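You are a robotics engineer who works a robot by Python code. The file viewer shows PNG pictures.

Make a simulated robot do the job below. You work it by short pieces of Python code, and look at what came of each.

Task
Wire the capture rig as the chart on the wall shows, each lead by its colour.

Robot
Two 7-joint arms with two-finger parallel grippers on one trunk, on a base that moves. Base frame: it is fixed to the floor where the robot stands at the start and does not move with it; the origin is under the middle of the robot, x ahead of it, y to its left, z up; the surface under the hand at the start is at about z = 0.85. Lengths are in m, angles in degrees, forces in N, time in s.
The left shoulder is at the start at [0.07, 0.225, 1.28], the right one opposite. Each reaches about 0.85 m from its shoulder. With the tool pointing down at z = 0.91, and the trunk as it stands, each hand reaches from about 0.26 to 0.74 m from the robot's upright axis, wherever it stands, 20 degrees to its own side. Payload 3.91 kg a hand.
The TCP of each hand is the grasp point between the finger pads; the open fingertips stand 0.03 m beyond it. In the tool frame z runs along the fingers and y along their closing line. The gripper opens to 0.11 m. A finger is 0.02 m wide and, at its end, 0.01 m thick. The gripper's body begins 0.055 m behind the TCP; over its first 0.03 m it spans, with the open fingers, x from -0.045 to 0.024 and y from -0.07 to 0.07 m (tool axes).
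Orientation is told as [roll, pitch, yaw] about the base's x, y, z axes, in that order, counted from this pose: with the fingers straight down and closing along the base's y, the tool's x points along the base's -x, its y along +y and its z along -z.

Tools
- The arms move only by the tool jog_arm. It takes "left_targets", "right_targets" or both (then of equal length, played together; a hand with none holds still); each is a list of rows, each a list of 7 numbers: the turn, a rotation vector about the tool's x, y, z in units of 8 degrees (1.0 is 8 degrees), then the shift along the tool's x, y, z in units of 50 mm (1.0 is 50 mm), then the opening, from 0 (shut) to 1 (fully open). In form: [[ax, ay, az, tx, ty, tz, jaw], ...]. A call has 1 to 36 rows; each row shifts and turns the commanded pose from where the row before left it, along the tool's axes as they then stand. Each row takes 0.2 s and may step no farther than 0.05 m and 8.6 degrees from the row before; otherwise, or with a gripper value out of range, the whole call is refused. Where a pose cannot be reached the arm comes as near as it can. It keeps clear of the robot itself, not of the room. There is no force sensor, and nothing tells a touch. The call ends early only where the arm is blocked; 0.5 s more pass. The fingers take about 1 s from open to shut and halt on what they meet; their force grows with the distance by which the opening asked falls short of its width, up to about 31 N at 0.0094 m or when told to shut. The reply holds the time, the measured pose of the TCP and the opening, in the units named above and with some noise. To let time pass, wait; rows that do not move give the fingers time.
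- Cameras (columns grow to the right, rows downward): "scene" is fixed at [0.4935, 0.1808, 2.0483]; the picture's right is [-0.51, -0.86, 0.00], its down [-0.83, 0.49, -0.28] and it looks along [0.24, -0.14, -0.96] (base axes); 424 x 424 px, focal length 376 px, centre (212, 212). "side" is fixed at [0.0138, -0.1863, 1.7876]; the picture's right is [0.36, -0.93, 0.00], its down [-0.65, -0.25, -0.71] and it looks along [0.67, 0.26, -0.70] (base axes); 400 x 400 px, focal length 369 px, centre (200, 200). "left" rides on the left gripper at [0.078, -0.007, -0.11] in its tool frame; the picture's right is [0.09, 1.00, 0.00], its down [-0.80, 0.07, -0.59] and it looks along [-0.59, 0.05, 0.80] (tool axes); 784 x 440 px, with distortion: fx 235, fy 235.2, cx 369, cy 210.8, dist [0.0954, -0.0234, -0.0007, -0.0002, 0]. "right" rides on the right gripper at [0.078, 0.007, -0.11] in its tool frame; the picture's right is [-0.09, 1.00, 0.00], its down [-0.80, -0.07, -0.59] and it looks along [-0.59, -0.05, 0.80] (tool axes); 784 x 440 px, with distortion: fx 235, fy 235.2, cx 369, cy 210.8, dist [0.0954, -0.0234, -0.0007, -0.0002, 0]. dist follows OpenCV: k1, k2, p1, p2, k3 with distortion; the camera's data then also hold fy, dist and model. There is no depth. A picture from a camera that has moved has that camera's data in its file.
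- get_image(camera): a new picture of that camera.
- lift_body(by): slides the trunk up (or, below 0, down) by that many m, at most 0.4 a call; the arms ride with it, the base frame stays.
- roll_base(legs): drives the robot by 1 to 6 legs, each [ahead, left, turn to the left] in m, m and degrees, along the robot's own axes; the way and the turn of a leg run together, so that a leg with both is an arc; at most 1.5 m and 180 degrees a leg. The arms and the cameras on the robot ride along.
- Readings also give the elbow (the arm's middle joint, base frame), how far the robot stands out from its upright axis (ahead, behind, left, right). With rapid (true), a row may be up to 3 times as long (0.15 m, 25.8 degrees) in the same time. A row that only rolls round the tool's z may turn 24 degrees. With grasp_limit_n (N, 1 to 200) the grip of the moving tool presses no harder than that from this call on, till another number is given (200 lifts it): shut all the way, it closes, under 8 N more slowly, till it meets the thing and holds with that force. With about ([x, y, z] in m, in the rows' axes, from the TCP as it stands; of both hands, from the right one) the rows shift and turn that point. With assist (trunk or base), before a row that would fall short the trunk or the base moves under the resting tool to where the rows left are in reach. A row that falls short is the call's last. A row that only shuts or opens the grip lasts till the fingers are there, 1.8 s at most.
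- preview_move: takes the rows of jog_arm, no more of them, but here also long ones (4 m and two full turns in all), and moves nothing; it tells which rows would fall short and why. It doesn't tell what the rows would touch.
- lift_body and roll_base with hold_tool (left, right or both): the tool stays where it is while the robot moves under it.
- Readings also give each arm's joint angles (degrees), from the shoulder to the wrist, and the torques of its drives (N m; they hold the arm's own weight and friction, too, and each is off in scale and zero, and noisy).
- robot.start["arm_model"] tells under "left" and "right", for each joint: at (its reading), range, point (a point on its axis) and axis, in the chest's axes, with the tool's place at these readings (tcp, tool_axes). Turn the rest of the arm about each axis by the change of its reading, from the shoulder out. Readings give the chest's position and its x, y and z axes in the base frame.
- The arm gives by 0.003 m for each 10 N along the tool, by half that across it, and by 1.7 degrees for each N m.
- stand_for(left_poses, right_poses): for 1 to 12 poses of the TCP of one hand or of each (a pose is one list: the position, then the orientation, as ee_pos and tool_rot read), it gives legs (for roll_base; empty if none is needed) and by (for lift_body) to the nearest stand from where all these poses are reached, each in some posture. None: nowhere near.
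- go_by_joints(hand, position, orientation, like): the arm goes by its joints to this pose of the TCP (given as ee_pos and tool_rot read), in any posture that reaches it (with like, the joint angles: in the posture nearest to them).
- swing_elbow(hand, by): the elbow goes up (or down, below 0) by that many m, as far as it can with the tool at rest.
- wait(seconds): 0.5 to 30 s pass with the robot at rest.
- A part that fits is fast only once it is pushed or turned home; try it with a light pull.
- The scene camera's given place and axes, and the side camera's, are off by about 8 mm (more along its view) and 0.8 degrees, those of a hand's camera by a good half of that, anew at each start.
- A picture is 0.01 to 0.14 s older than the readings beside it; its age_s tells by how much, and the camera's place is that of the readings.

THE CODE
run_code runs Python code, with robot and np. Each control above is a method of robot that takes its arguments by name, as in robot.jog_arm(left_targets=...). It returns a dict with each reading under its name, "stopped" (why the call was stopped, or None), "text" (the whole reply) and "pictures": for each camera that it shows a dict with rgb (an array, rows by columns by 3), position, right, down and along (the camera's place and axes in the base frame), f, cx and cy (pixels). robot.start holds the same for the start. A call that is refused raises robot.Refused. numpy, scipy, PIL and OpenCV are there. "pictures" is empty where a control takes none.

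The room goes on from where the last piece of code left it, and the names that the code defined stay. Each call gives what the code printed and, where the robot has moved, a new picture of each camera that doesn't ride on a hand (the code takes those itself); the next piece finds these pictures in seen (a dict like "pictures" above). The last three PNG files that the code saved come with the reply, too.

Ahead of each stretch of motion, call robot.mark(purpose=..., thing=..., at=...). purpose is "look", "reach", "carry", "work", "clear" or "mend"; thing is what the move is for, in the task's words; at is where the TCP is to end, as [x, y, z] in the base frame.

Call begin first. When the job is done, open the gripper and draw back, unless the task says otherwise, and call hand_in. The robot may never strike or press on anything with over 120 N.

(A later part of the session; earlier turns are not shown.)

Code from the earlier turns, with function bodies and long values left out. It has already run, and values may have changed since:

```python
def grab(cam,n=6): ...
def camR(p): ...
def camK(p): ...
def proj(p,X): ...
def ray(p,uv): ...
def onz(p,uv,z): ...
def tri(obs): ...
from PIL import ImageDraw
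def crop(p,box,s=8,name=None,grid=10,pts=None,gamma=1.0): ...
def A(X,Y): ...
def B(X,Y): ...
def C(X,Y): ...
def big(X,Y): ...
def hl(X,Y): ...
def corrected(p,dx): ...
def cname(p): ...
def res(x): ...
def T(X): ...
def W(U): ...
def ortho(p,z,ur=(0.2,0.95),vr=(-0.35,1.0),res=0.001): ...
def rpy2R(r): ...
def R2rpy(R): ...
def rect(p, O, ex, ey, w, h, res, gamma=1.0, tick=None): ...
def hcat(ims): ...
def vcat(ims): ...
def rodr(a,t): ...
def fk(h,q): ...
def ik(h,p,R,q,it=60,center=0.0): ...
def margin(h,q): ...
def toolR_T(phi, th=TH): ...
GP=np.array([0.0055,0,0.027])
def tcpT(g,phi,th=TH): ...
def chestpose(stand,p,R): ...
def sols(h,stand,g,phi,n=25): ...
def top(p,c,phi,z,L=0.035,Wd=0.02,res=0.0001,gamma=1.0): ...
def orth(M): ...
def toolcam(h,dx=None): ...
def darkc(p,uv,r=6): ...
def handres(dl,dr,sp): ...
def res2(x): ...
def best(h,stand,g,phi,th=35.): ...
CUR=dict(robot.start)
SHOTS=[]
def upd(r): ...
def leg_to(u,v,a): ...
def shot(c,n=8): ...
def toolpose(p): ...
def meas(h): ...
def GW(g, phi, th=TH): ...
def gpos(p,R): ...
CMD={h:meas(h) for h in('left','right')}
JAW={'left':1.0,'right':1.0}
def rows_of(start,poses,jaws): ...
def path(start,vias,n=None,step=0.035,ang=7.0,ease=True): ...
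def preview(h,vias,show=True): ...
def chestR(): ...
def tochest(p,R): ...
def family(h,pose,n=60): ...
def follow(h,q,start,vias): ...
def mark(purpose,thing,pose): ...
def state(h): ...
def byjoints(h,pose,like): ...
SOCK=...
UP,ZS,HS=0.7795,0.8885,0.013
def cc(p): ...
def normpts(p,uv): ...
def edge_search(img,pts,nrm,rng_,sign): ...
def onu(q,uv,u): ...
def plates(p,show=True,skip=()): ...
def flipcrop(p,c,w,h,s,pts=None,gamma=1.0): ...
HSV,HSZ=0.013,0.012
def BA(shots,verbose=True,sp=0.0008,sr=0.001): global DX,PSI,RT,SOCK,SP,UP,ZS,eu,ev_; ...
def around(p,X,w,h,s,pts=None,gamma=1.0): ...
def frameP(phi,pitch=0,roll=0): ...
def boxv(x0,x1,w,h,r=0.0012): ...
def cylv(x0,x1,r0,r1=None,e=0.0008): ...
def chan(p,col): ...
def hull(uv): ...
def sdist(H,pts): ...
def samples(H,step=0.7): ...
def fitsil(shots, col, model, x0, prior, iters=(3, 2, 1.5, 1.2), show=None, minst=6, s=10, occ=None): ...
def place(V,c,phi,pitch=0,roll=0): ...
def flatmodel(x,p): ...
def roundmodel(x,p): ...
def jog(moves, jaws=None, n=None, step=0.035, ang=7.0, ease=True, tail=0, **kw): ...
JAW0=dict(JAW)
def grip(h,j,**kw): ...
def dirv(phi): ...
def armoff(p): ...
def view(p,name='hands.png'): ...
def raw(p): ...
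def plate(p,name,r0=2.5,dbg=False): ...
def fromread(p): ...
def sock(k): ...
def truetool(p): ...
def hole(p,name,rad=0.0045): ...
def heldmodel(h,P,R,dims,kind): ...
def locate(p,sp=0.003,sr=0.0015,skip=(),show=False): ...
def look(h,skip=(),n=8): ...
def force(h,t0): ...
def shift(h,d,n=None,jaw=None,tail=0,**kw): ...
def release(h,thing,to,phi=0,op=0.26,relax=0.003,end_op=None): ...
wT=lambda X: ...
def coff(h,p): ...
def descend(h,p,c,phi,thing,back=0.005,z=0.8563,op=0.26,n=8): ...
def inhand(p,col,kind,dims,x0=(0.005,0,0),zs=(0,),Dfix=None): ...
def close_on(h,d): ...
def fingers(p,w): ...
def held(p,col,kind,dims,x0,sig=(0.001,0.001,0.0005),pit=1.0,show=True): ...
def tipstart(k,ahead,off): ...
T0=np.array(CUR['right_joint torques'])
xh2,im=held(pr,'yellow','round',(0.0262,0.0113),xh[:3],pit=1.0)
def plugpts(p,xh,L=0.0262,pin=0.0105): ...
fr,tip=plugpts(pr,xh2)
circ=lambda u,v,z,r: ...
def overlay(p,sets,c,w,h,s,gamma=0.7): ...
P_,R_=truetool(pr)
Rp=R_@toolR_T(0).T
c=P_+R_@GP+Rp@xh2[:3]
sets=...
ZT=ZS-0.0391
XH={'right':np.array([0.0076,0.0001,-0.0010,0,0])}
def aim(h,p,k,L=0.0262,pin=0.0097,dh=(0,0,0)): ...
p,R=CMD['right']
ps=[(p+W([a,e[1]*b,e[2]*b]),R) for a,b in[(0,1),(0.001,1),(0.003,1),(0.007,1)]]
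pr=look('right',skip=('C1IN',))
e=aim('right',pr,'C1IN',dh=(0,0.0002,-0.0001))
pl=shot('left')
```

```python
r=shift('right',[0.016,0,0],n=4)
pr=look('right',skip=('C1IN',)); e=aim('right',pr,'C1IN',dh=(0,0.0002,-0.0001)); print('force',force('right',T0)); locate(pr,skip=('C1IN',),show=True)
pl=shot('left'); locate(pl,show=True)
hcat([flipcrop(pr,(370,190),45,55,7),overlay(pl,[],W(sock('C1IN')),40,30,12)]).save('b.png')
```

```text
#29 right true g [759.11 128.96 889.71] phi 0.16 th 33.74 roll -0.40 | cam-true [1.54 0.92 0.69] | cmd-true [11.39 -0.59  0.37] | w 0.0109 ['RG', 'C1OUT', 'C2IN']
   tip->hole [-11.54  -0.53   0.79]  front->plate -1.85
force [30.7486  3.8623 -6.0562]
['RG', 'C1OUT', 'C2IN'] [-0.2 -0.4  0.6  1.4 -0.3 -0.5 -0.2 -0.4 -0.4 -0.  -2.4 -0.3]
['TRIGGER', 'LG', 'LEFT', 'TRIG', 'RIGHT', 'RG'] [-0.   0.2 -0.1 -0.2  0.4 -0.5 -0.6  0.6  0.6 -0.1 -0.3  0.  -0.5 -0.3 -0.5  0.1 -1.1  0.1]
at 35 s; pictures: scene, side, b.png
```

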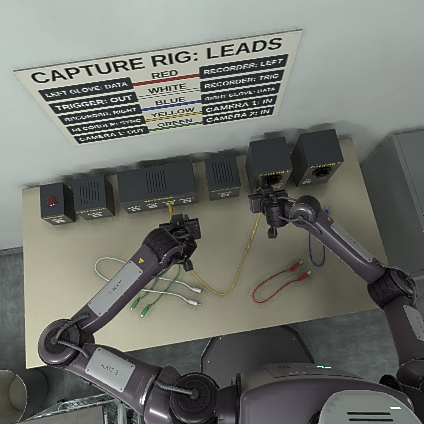

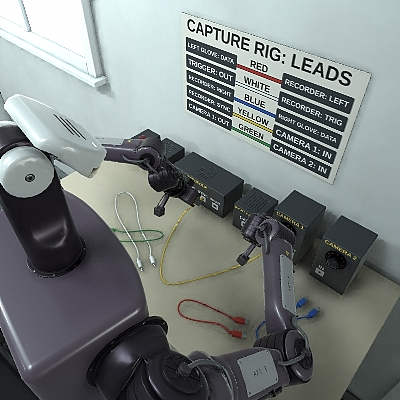

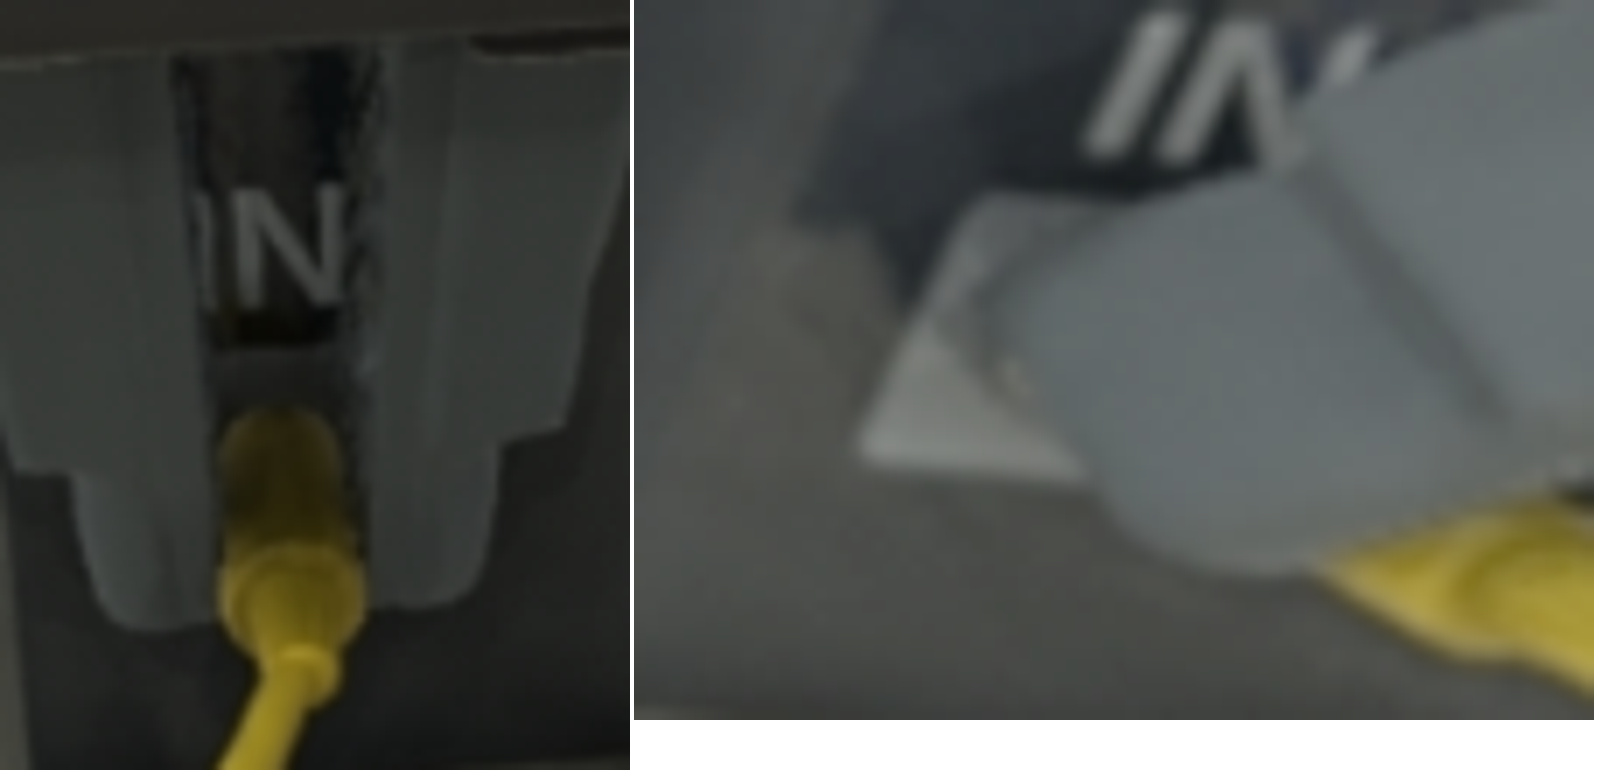

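```python
r=shift('right',[-0.0137,0,0],n=4)
pr=look('right',skip=('C1IN',)); e=aim('right',pr,'C1IN',dh=(0,0.0002,-0.0001)); print('force',force('right',T0)); locate(pr,skip=('C1IN',),show=True)
xh3,im=held(pr,'yellow','round',(0.0262,0.0113),xh2[:3],sig=(0.003,0.001,0.0002),pit=1.0)
hcat([flipcrop(SHOTS[27],(370,190),45,55,7),flipcrop(pr,(370,190),45,55,7)]).save('b.png')
```

```text
#31 right true g [759.46 128.98 889.24] phi -0.15 th 34.89 roll -0.17 | cam-true [-0.07  0.77  0.27] | cmd-true [-2.65 -0.61  0.84] | w 0.0107 ['RG', 'C1OUT', 'C2IN']
   tip->hole [-11.92  -0.4    0.65]  front->plate -2.22
force [-3.6926 -1.3237  1.7862]
['RG', 'C1OUT', 'C2IN'] [-0.2 -0.3  0.6  0.9 -0.3 -0.3 -0.1 -0.1  0.1 -0.1 -1.7 -0.6]
 held [ 5.25  0.02 -0.14 -0.65  1.16 11.39] 2.72 37
at 36 s; pictures: scene, side, b.png
```

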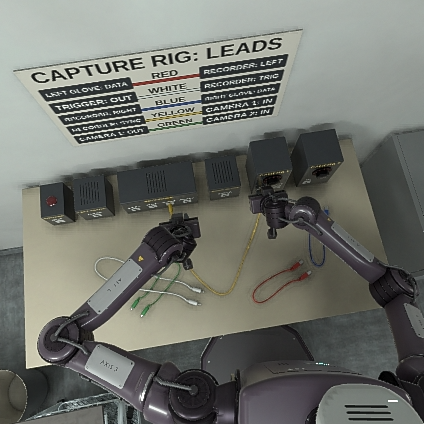

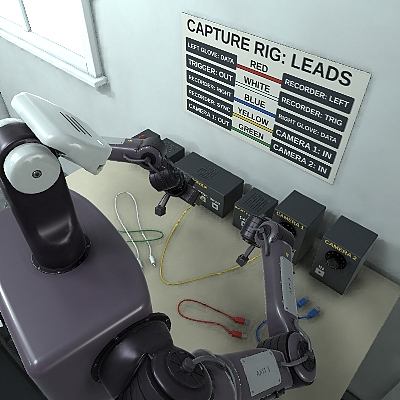

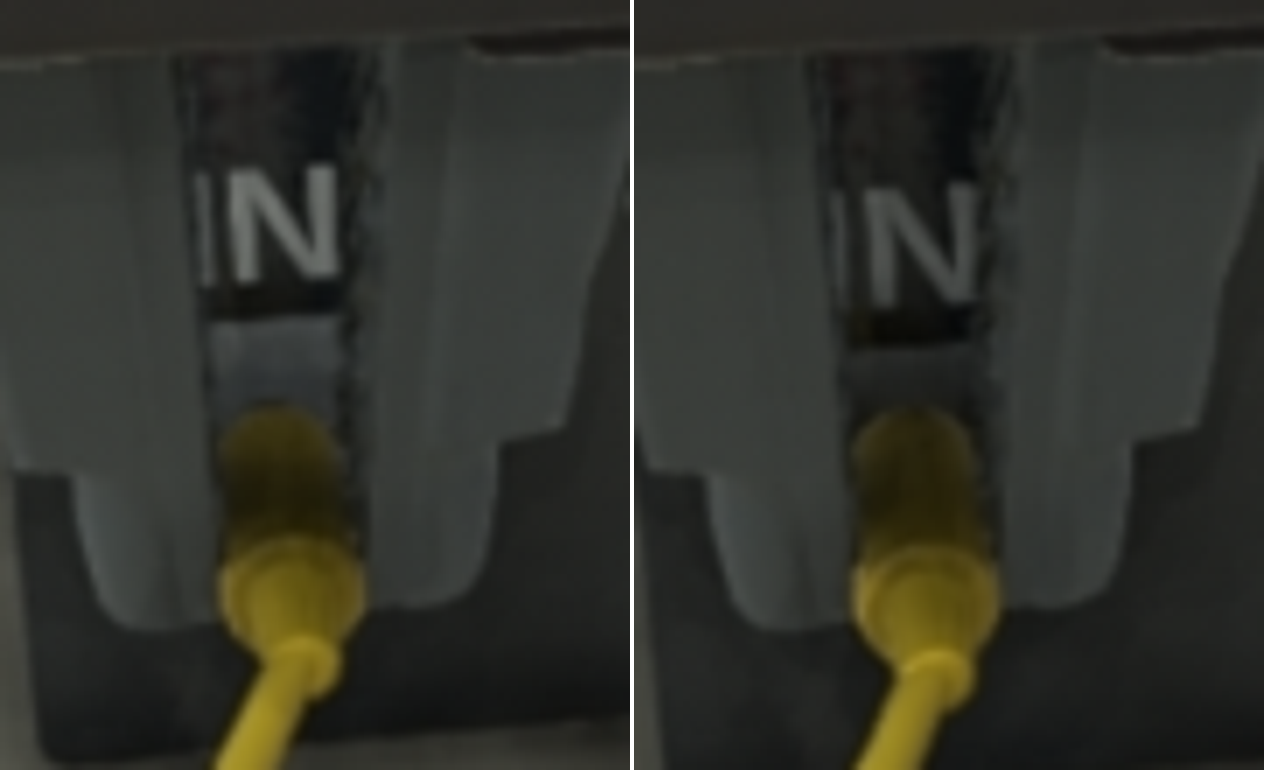

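```python
x,so,im=fitsil([SHOTS[i] for i in(5,3,4)],'blue',flatmodel,[0.668,-0.074,0.857,-11,0.0245,0.012,0.014],lambda x:[(x[2]-ZT-0.007)/0.0005]); print(np.round(x*[1e3,1e3,1e3,1,1e3,1e3,1e3],2),so.cost)
B2=x.copy()
def release(h,thing,vias,op=0.26,relax=0.002,end_op=None,nxt=None,step=0.035):
    p,R=CMD[h]; p1=p+W([relax,0,0]); mark('clear',thing,(p1-R[:,2]*0.05,R))
    r=upd(robot.jog_arm(**{h+'_targets':rows_of(CMD[h],[(p1,R),(p1,R)],[op,op])})); CMD[h]=(p1,R); JAW[h]=JAW0[h]=op
    if CUR[h+'_grip_width']<op*0.11-0.004: upd(robot.wait(seconds=0.5))
    assert CUR[h+'_grip_width']>op*0.11-0.004
    if nxt: mark('reach',nxt,vias[-1])
    return jog({h:[(p1-R[:,2]*0.03+W([-0.006,0,0]),R)]+vias},None if end_op is None else {h:lambda i,n:op if i<3 else end_op},step=step)
nB=lambda phi:np.array([-np.sin(np.radians(phi)),np.cos(np.radians(phi)),0])
hov=B2[:3]-0.012*dirv(B2[3])+0.008*-nB(B2[3]); hov[2]=0.897
r=release('right','yellow lead',[GW((0.70,0.09,0.935),-2),GW((0.665,-0.04,0.925),B2[3]),GW(hov,B2[3])],end_op=0.34,nxt='blue lead')
pr=look('right'); view(pr); print(CUR['clock'],CUR['right_joint angles'])
pl=shot('left'); locate(pl)
x,so,im=fitsil([pr],'blue',flatmodel,B2,lambda x:[(x[2]-ZT-0.007)/0.0001],show=True); print(np.round(x*[1e3,1e3,1e3,1,1e3,1e3,1e3],2),so.cost)
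x2,so,im2=fitsil([pl],'yellow',roundmodel,[UP-0.013,SOCK['C1IN'],ZS,0,0.026,0.0112],lambda x:[(x[1]-SOCK['C1IN'])/0.0001,x[3]/0.5,(x[4]-0.0262)/0.0001],show=True); print('seated plug',np.round(x2*[1e3,1e3,1e3,1,1e3,1e3],2),'front',x2[0]+x2[4]/2)
hcat([im,im2]).save('a.png')
```

```text
[669.52 -73.08 856.96 -12.1   24.43  12.17  13.27] 6.563154141476351
#32 right true g [654.9  -77.66 896.94] phi -11.86 th 34.95 roll -0.13 | cam-true [-0.15  0.31  0.02] | cmd-true [ 1.21 -0.72  0.06] | w 0.0375 ['C1OUT']
39.8 [29.2, 40.3, -40.0, 104.4, -56.3, -60.0, 103.2]
[669.93 -72.62 856.83 -12.22  25.66  12.59  13.03] 3.7082454865041927
seated plug [765.   128.4  888.56  -1.93  26.21  11.62] front 0.778102942799169
at 40 s; pictures: scene, side, hands.png, a.png
```

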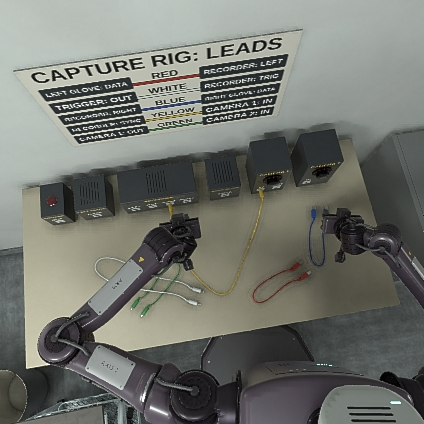

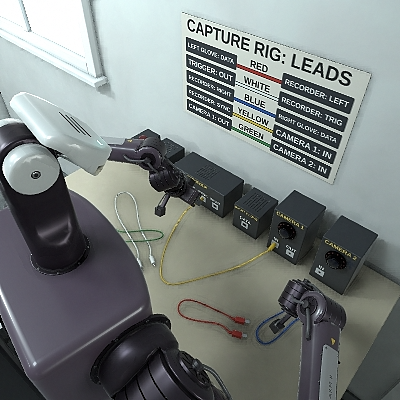

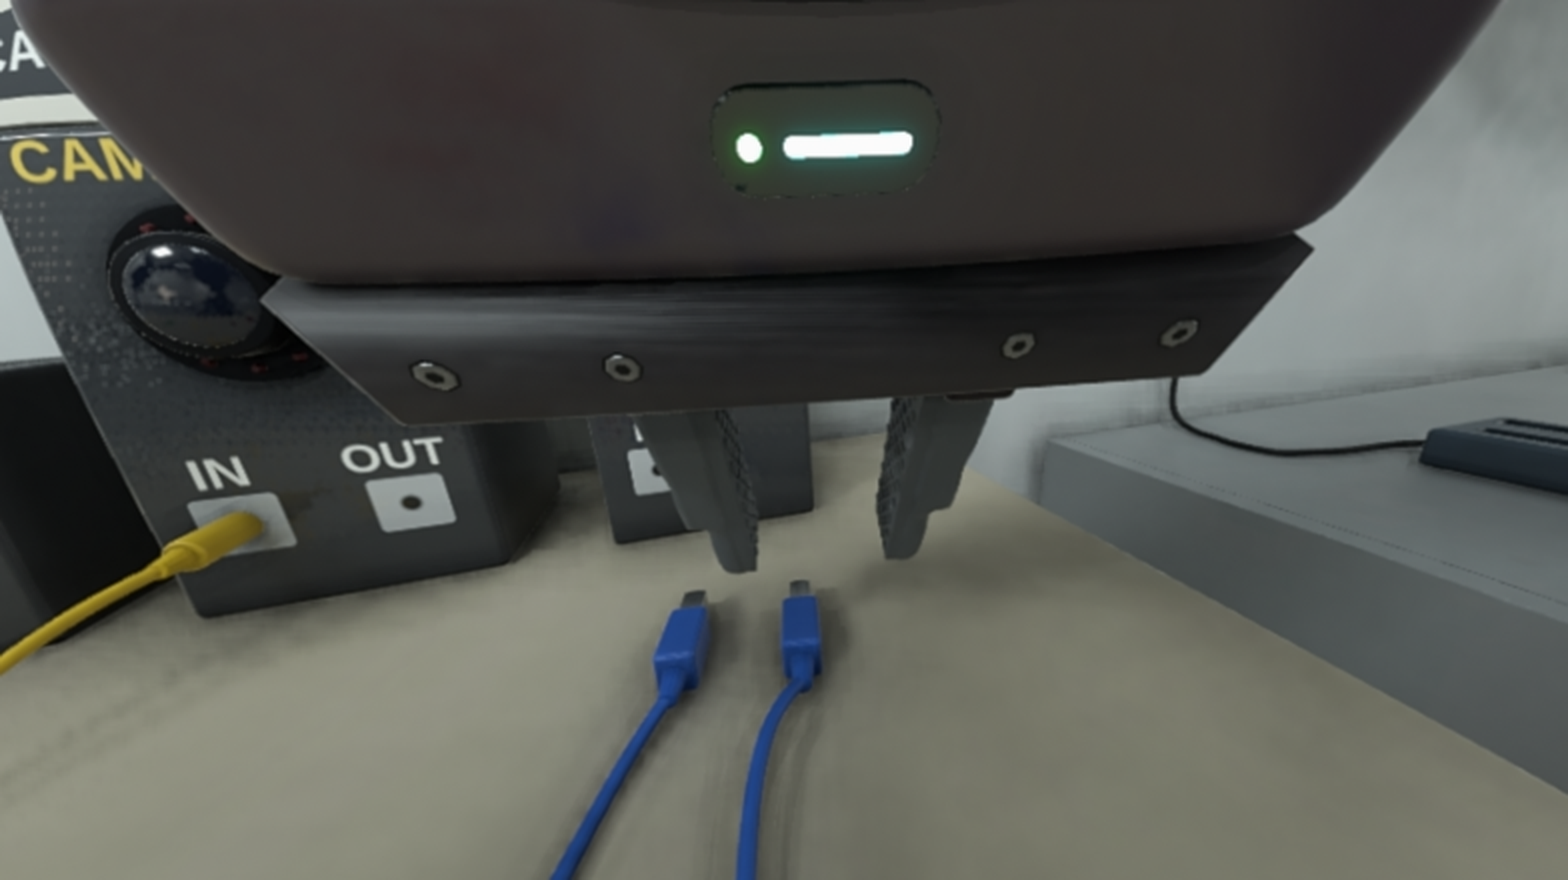

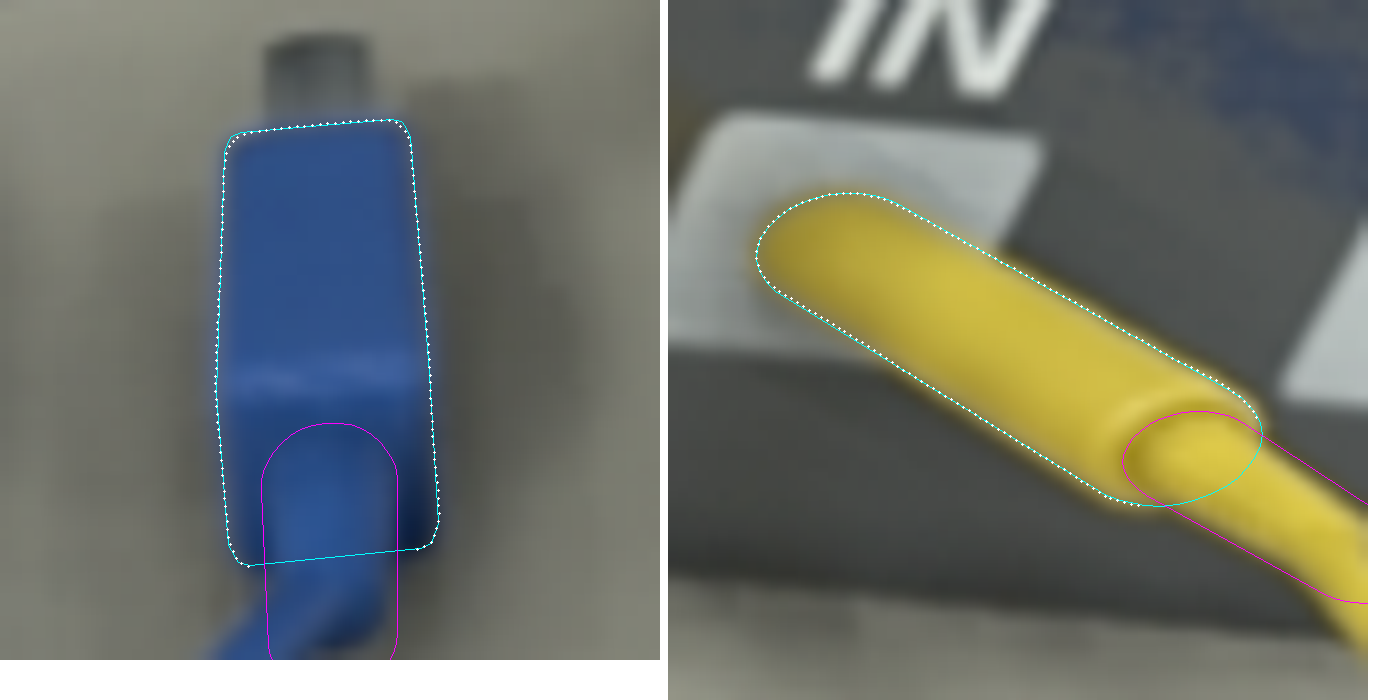

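```python
B2=x.copy(); B2[:2]=(0.6697,-0.0727); B2[3]=-12.1
def tpose(c,phi,side,w,yA,zA,off,along=-0.001,half=0.006):
    m=side*nB(phi); g=np.array([c[0],c[1],0])+along*dirv(phi)+(half+yA+w/2)*m; g[2]=ZT+0.0059+zA; return GW(g+off,phi)
offR=np.array([0.0005,-0.0005,0.0001]); wR=0.0375
P0=tpose(B2,B2[3],-1,wR,-0.016,0.009,offR)
mark('work','blue lead (tip the plug onto its broad side)',tpose(B2,B2[3],-1,wR,0.0085,0.0145,offR))
r=jog({'right':[tpose(B2,B2[3],-1,wR,-0.017,0.022,offR,-0.003),P0]},n=4)
pr=look('right')
def where(p,col,model,x0,zc,dims):
    x,so,im=fitsil([p],col,model,[*x0[:2],zc,x0[3],*dims],lambda x:[(x[2]-zc)/0.0001,*((x[4:]-dims)/0.0002)],show=True,iters=(3,2,1.5,1.2))
    g,phi,th,roll=gpos(*truetool(p)); d=x[:3]-g
    print('  plug',np.round(x[:3]*1e3,1),'phi %.1f'%x[3],'dims',np.round(x[4:]*1e3,1),'cost %.1f'%so.cost,'| from grasp point: along %.1f left %.1f z %.1f'%(d@dirv(phi)*1e3,d@nB(phi)*1e3,d[2]*1e3)); return x,im
x,im=where(pr,'blue',flatmodel,B2,ZT+0.007,np.array([0.0248,0.0123,0.0138]))
hcat([im,flipcrop(pr,(380,170),60,40,9)]).save('a.png')
```

```text
#34 right true g [667.2  -81.07 864.6 ] phi -11.80 th 34.93 roll -0.15 | cam-true [ 0.  0. -0.] | cmd-true [ 0.19 -0.48  0.23] | w 0.0375 []
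  plug [669.5 -74.2 856.9] phi -12.5 dims [25.1 12.6 14. ] cost 11.8 | from grasp point: along 0.8 left 7.2 z -7.7
at 41 s; pictures: scene, side, a.png
```

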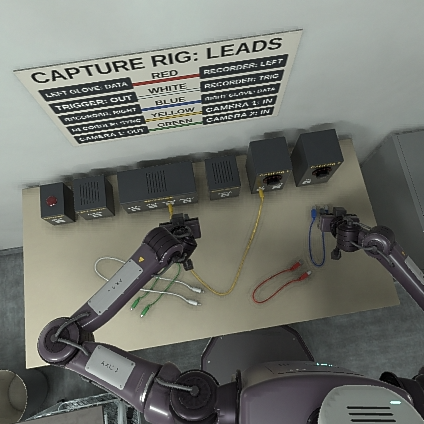

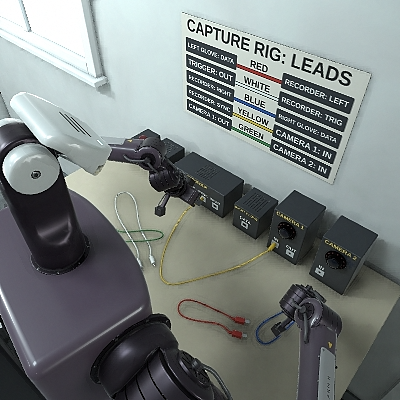

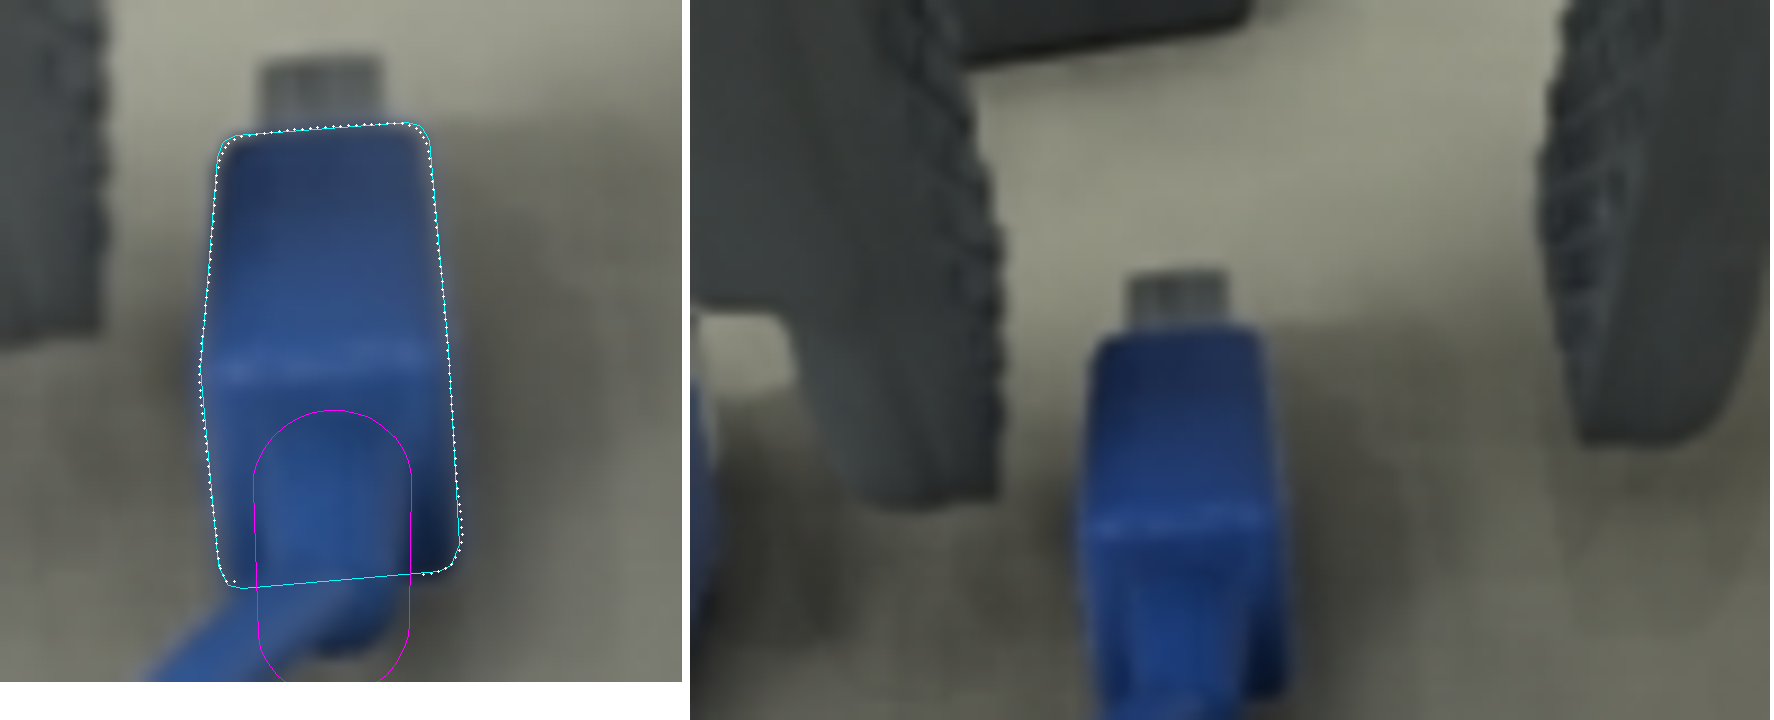

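```python
ARC=[(-0.0125,0.009),(-0.0105,0.0105),(-0.0077,0.0131),(-0.0048,0.0147),(-0.0018,0.0156),(0.0013,0.016),(0.0044,0.0158),(0.0085,0.0145),(0.0085,0.0145)]
def topple(h,p,x,side,w,end=True,along=-0.001):
    off=coff(h,p); ps=[tpose(x,x[3],side,w,a,b,off,along) for a,b in ARC]
    ps=[(q,CMD[h][1]) if False else (q,R) for q,R in ps]
    if end: ps+=[tpose(x,x[3],side,w,a,b,off,along) for a,b in[(0.006,0.019),(-0.002,0.021),(0.007-w/2,0.020)]]
    r=upd(robot.jog_arm(**{h+'_targets':rows_of(CMD[h],ps,[JAW[h]]*len(ps))})); CMD[h]=ps[-1]; return r
r=topple('right',pr,x,-1,wR)
pr=look('right'); view(pr); flipcrop(pr,(375,150),70,55,9).save('a.png')
```

```text
#35 right true g [665.18 -86.44 875.34] phi -12.44 th 34.93 roll -0.17 | cam-true [ 0.17 -0.14  0.37] | cmd-true [ 0.71 -0.69  0.62] | w 0.0375 ['C1OUT']
at 44 s; pictures: scene, side, hands.png, a.png
```

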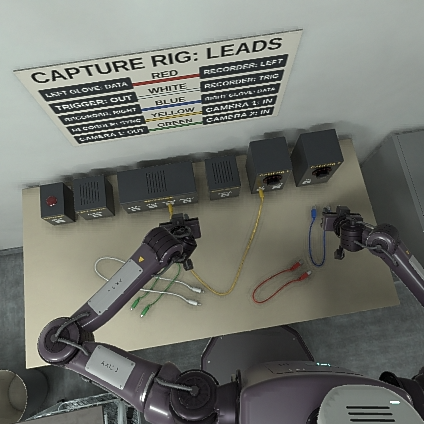

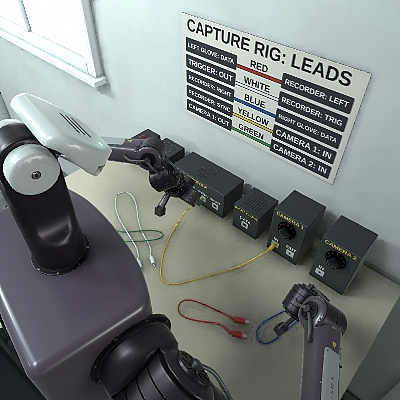

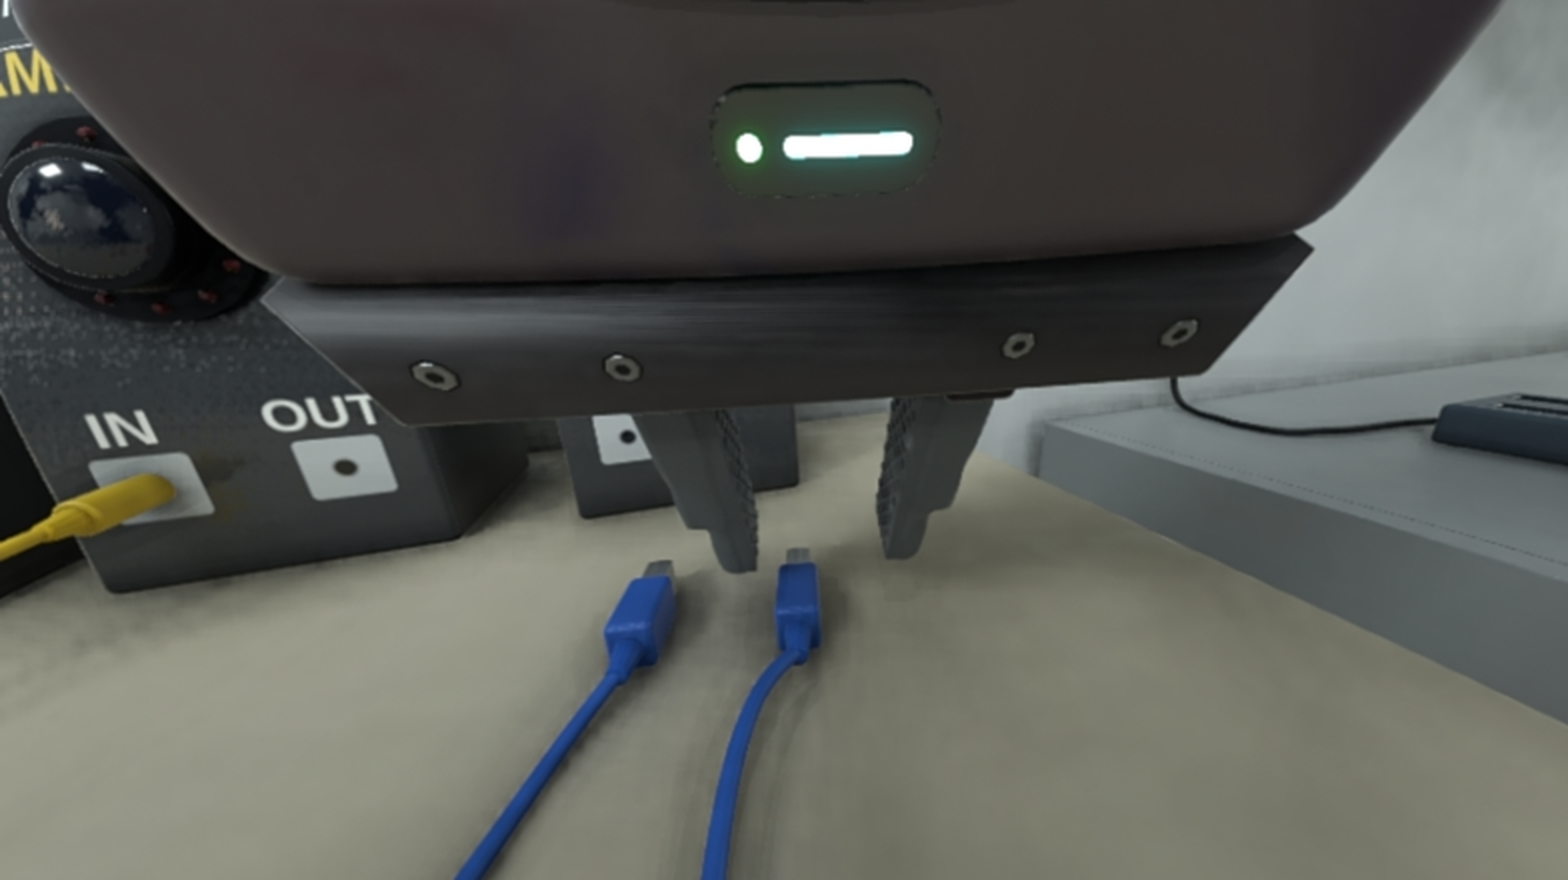

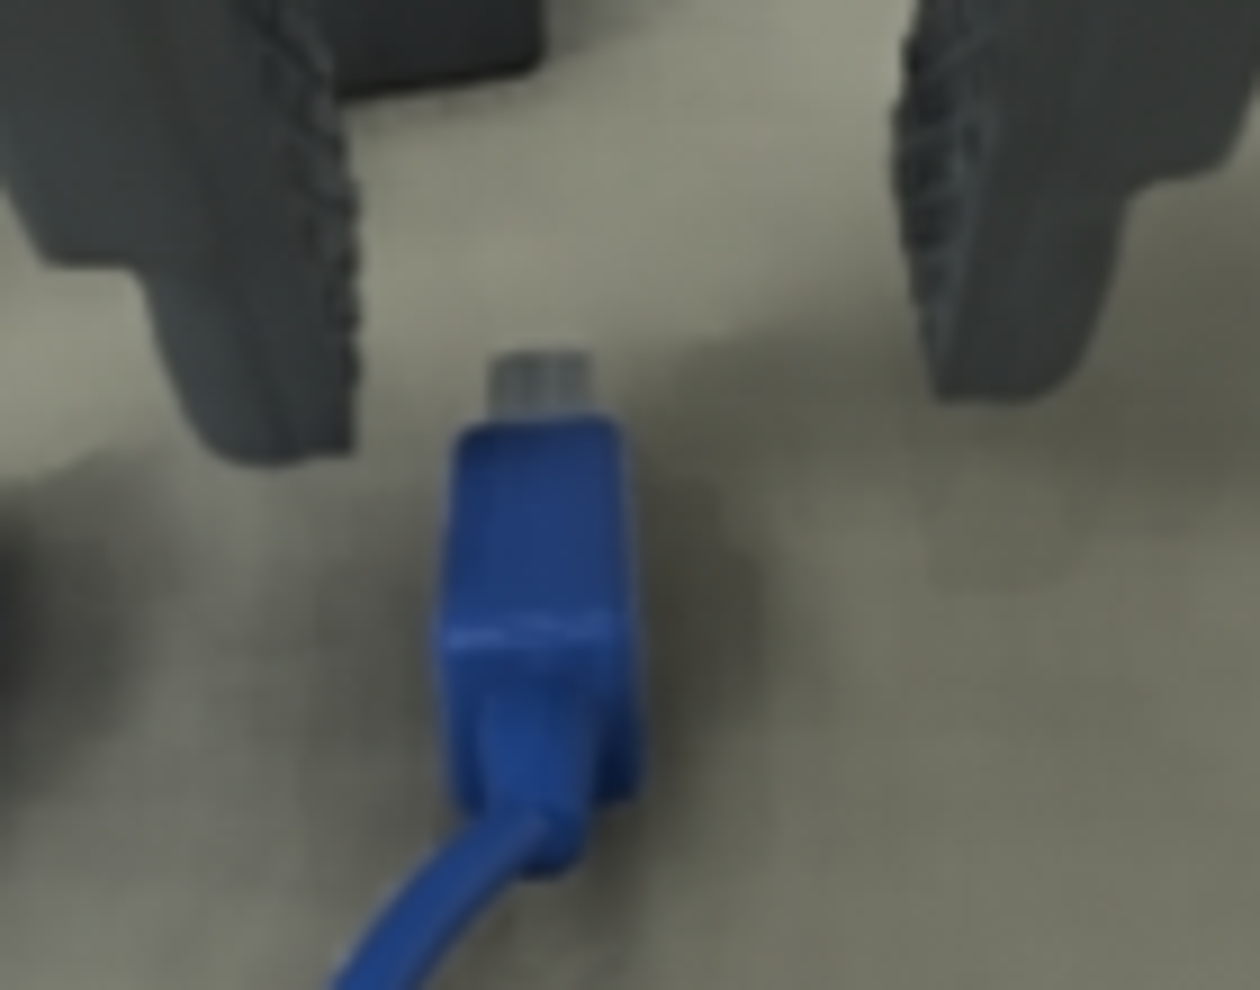

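```python
DIMU=np.array([0.0248,0.0123,0.0138])
x,im=where(pr,'blue',flatmodel,[0.668,-0.079,0.857,-12],ZT+0.007,DIMU)
xb1,im1=where(pr,'blue',flatmodel,[0.677,-0.034,0.857,-11],ZT+0.007,DIMU)
def bpose(c,phi,side,w,yB,zB,off,along=-0.001,half=0.006):
    # yB: inner face of the far finger from the pivot edge, zB: its low corner over the table
    m=side*nB(phi); g=np.array([c[0],c[1],0])+along*dirv(phi)+(half+yB-w/2)*m; g[2]=ZT+0.0059+zB; return GW(g+off,phi)
off=coff('right',pr)*0.5+np.array([0.0002,-0.0005,0.0002])*0.5; wR=0.022
B2=x.copy(); mark('work','blue lead (roll the plug onto its broad side)',bpose(B2,B2[3],-1,wR,0.011,0.005,off))
TA=np.array(CUR['right_joint torques'])
ps=[bpose(B2,B2[3],-1,wR,-0.0025,z,off) for z in(0.020,0.020,0.019,0.017,0.0155,0.0148)]
r=upd(robot.jog_arm(right_targets=rows_of(CMD['right'],ps,[0.2]*len(ps)))); CMD['right']=ps[-1]; JAW['right']=JAW0['right']=0.2
pr=look('right'); print('force',force('right',TA))
x,im=where(pr,'blue',flatmodel,B2,ZT+0.007,DIMU)
hcat([im,flipcrop(pr,(372,160),45,45,9)]).save('a.png')
```

```text
plug [667.1 -78.9 856.8] phi -14.0 dims [24.9 12.5 13.8] cost 6.4 | from grasp point: along 0.2 left 7.8 z -18.5
  plug [677.  -33.3 856.8] phi -12.5 dims [24.9 12.4 14.1] cost 9.0 | from grasp point: along 0.1 left 54.4 z -18.5
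#36 right true g [667.32 -72.4  871.49] phi -13.93 th 34.79 roll -0.08 | cam-true [-0.12 -0.1  -0.74] | cmd-true [ 1.08  0.47 -0.55] | w 0.0215 ['C1OUT']
force [ 1.629   0.2452 -1.098 ]
  plug [666.5 -79.3 856.8] phi -13.7 dims [24.9 12.4 13.8] cost 8.8 | from grasp point: along 0.9 left -6.9 z -14.7
at 45 s; pictures: scene, side, a.png
```

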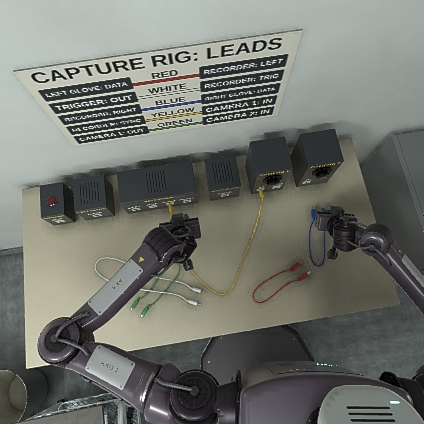

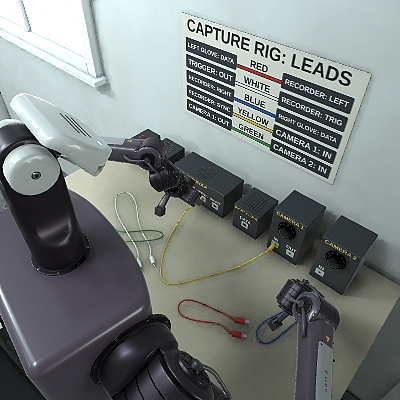

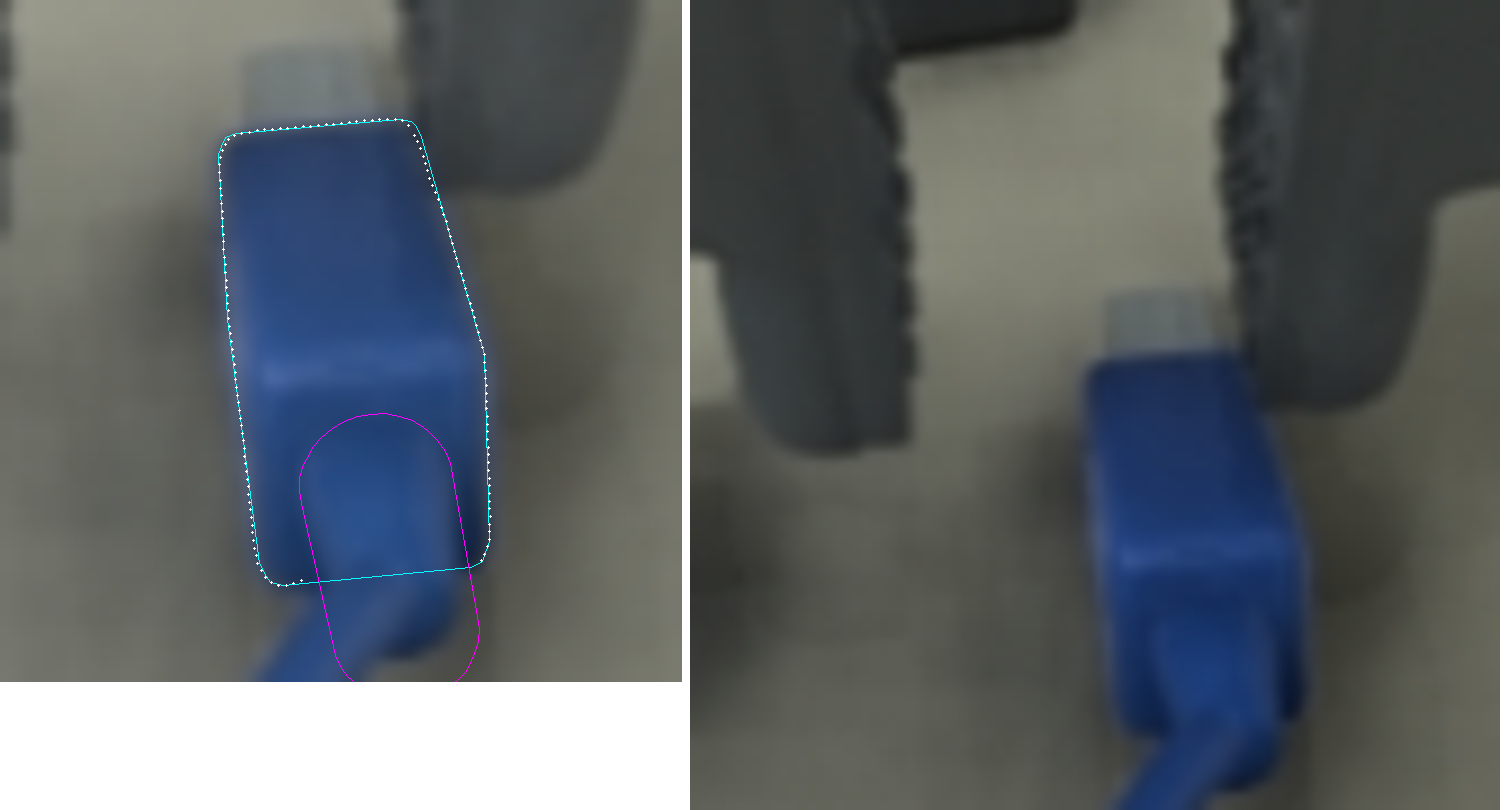

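```python
ARC2=[(-0.0029,0.0140),(-0.0029,0.0123),(-0.0015,0.0125),(0.001,0.0127),(0.004,0.0120),(0.0071,0.0106),(0.0096,0.0084),(0.0114,0.0062),(0.0128,0.0045)]
def rollover(h,p,x,side,w):
    off=coff(h,p); ps=[bpose(x,x[3],side,w,a,b,off) for a,b in ARC2]
    r=upd(robot.jog_arm(**{h+'_targets':rows_of(CMD[h],ps,[JAW[h]]*len(ps))})); CMD[h]=ps[-1]; return r
r=rollover('right',pr,x,-1,0.0215)
pr=look('right'); print('force',force('right',TA)); view(pr); flipcrop(pr,(372,160),55,50,10).save('a.png')
```

```text
#37 right true g [665.03 -86.07 860.07] phi -13.83 th 34.82 roll -0.25 | cam-true [-0.28  0.48 -0.13] | cmd-true [-0.32 -0.37 -0.4 ] | w 0.0215 ['C1OUT']
force [-0.1924 -0.2966 -0.6704]
at 47 s; pictures: scene, side, hands.png, a.png
```

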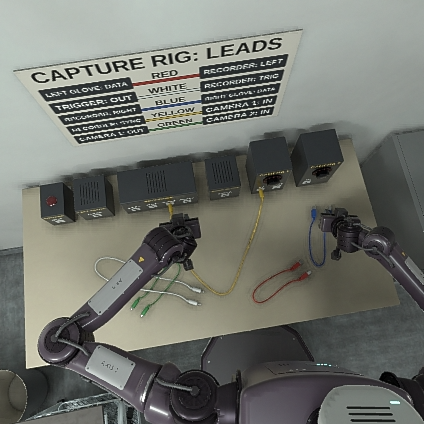

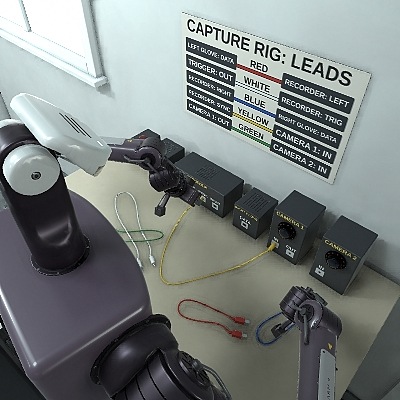

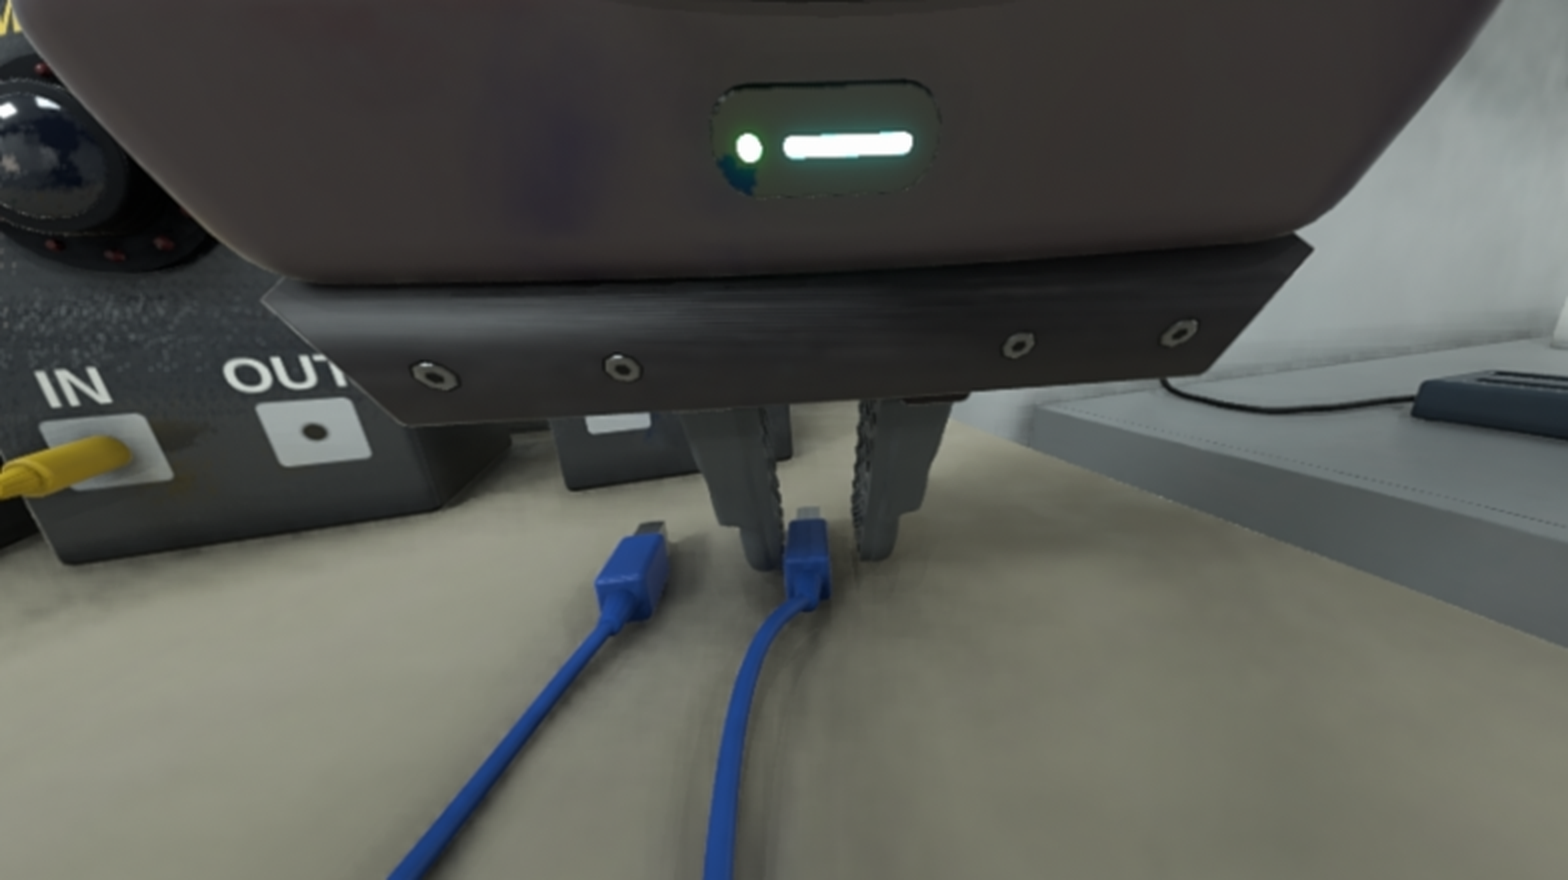

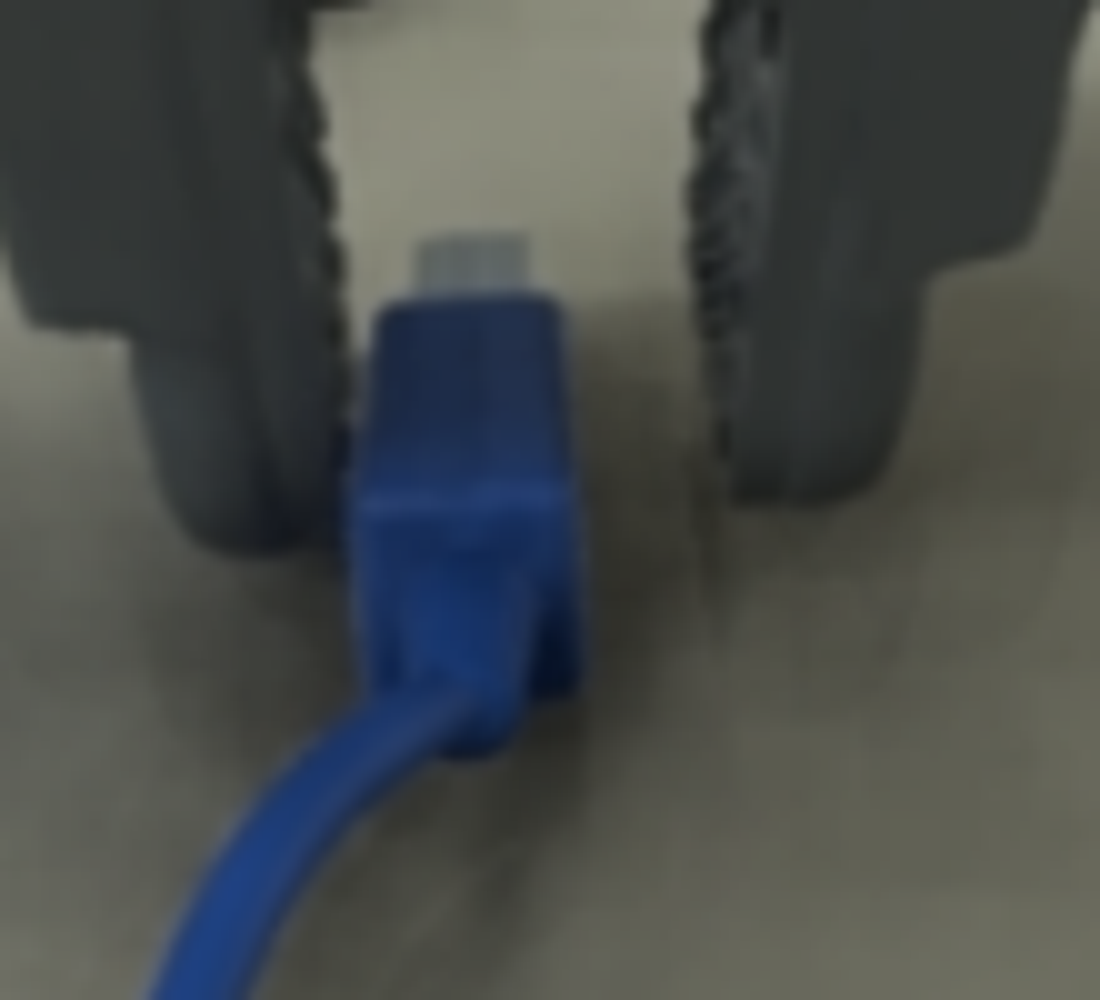

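```python
x,im=where(pr,'blue',flatmodel,[0.666,-0.082,0.857,-14],ZT+0.007,DIMU); B2=x.copy(); off=coff('right',pr)*0.5
mark('mend','blue lead (roll the plug onto its broad side)',bpose(B2,B2[3],-1,0.0215,0.011,0.005,off))
def go(h,ps):
    r=upd(robot.jog_arm(**{h+'_targets':rows_of(CMD[h],ps,[JAW[h]]*len(ps))})); CMD[h]=ps[-1]; return r
r=go('right',[bpose(B2,B2[3],-1,0.0215,a,b,off) for a,b in[(0.006,0.012),(0.004,0.018),(-0.0035,0.018),(-0.0035,0.015),(-0.0035,0.012)]])
pr=look('right'); print('force',force('right',TA)); x,im=where(pr,'blue',flatmodel,B2,ZT+0.007,DIMU)
hcat([im,flipcrop(pr,(372,160),45,45,9)]).save('a.png')
```

```text
plug [666.9 -82.6 856.9] phi -17.1 dims [25.5 12.5 13.8] cost 16.1 | from grasp point: along 1.0 left 3.8 z -3.2
#38 right true g [666.64 -74.67 870.11] phi -16.98 th 35.30 roll -0.20 | cam-true [ 0.39 -0.31  1.11] | cmd-true [ 1.55  0.03 -2.58] | w 0.0214 ['C1OUT']
force [ 2.0883  0.8048 -6.8439]
  plug [666.  -83.4 856.8] phi -16.6 dims [24.9 12.5 13.9] cost 3.5 | from grasp point: along 1.9 left -8.5 z -13.3
at 49 s; pictures: scene, side, a.png
```

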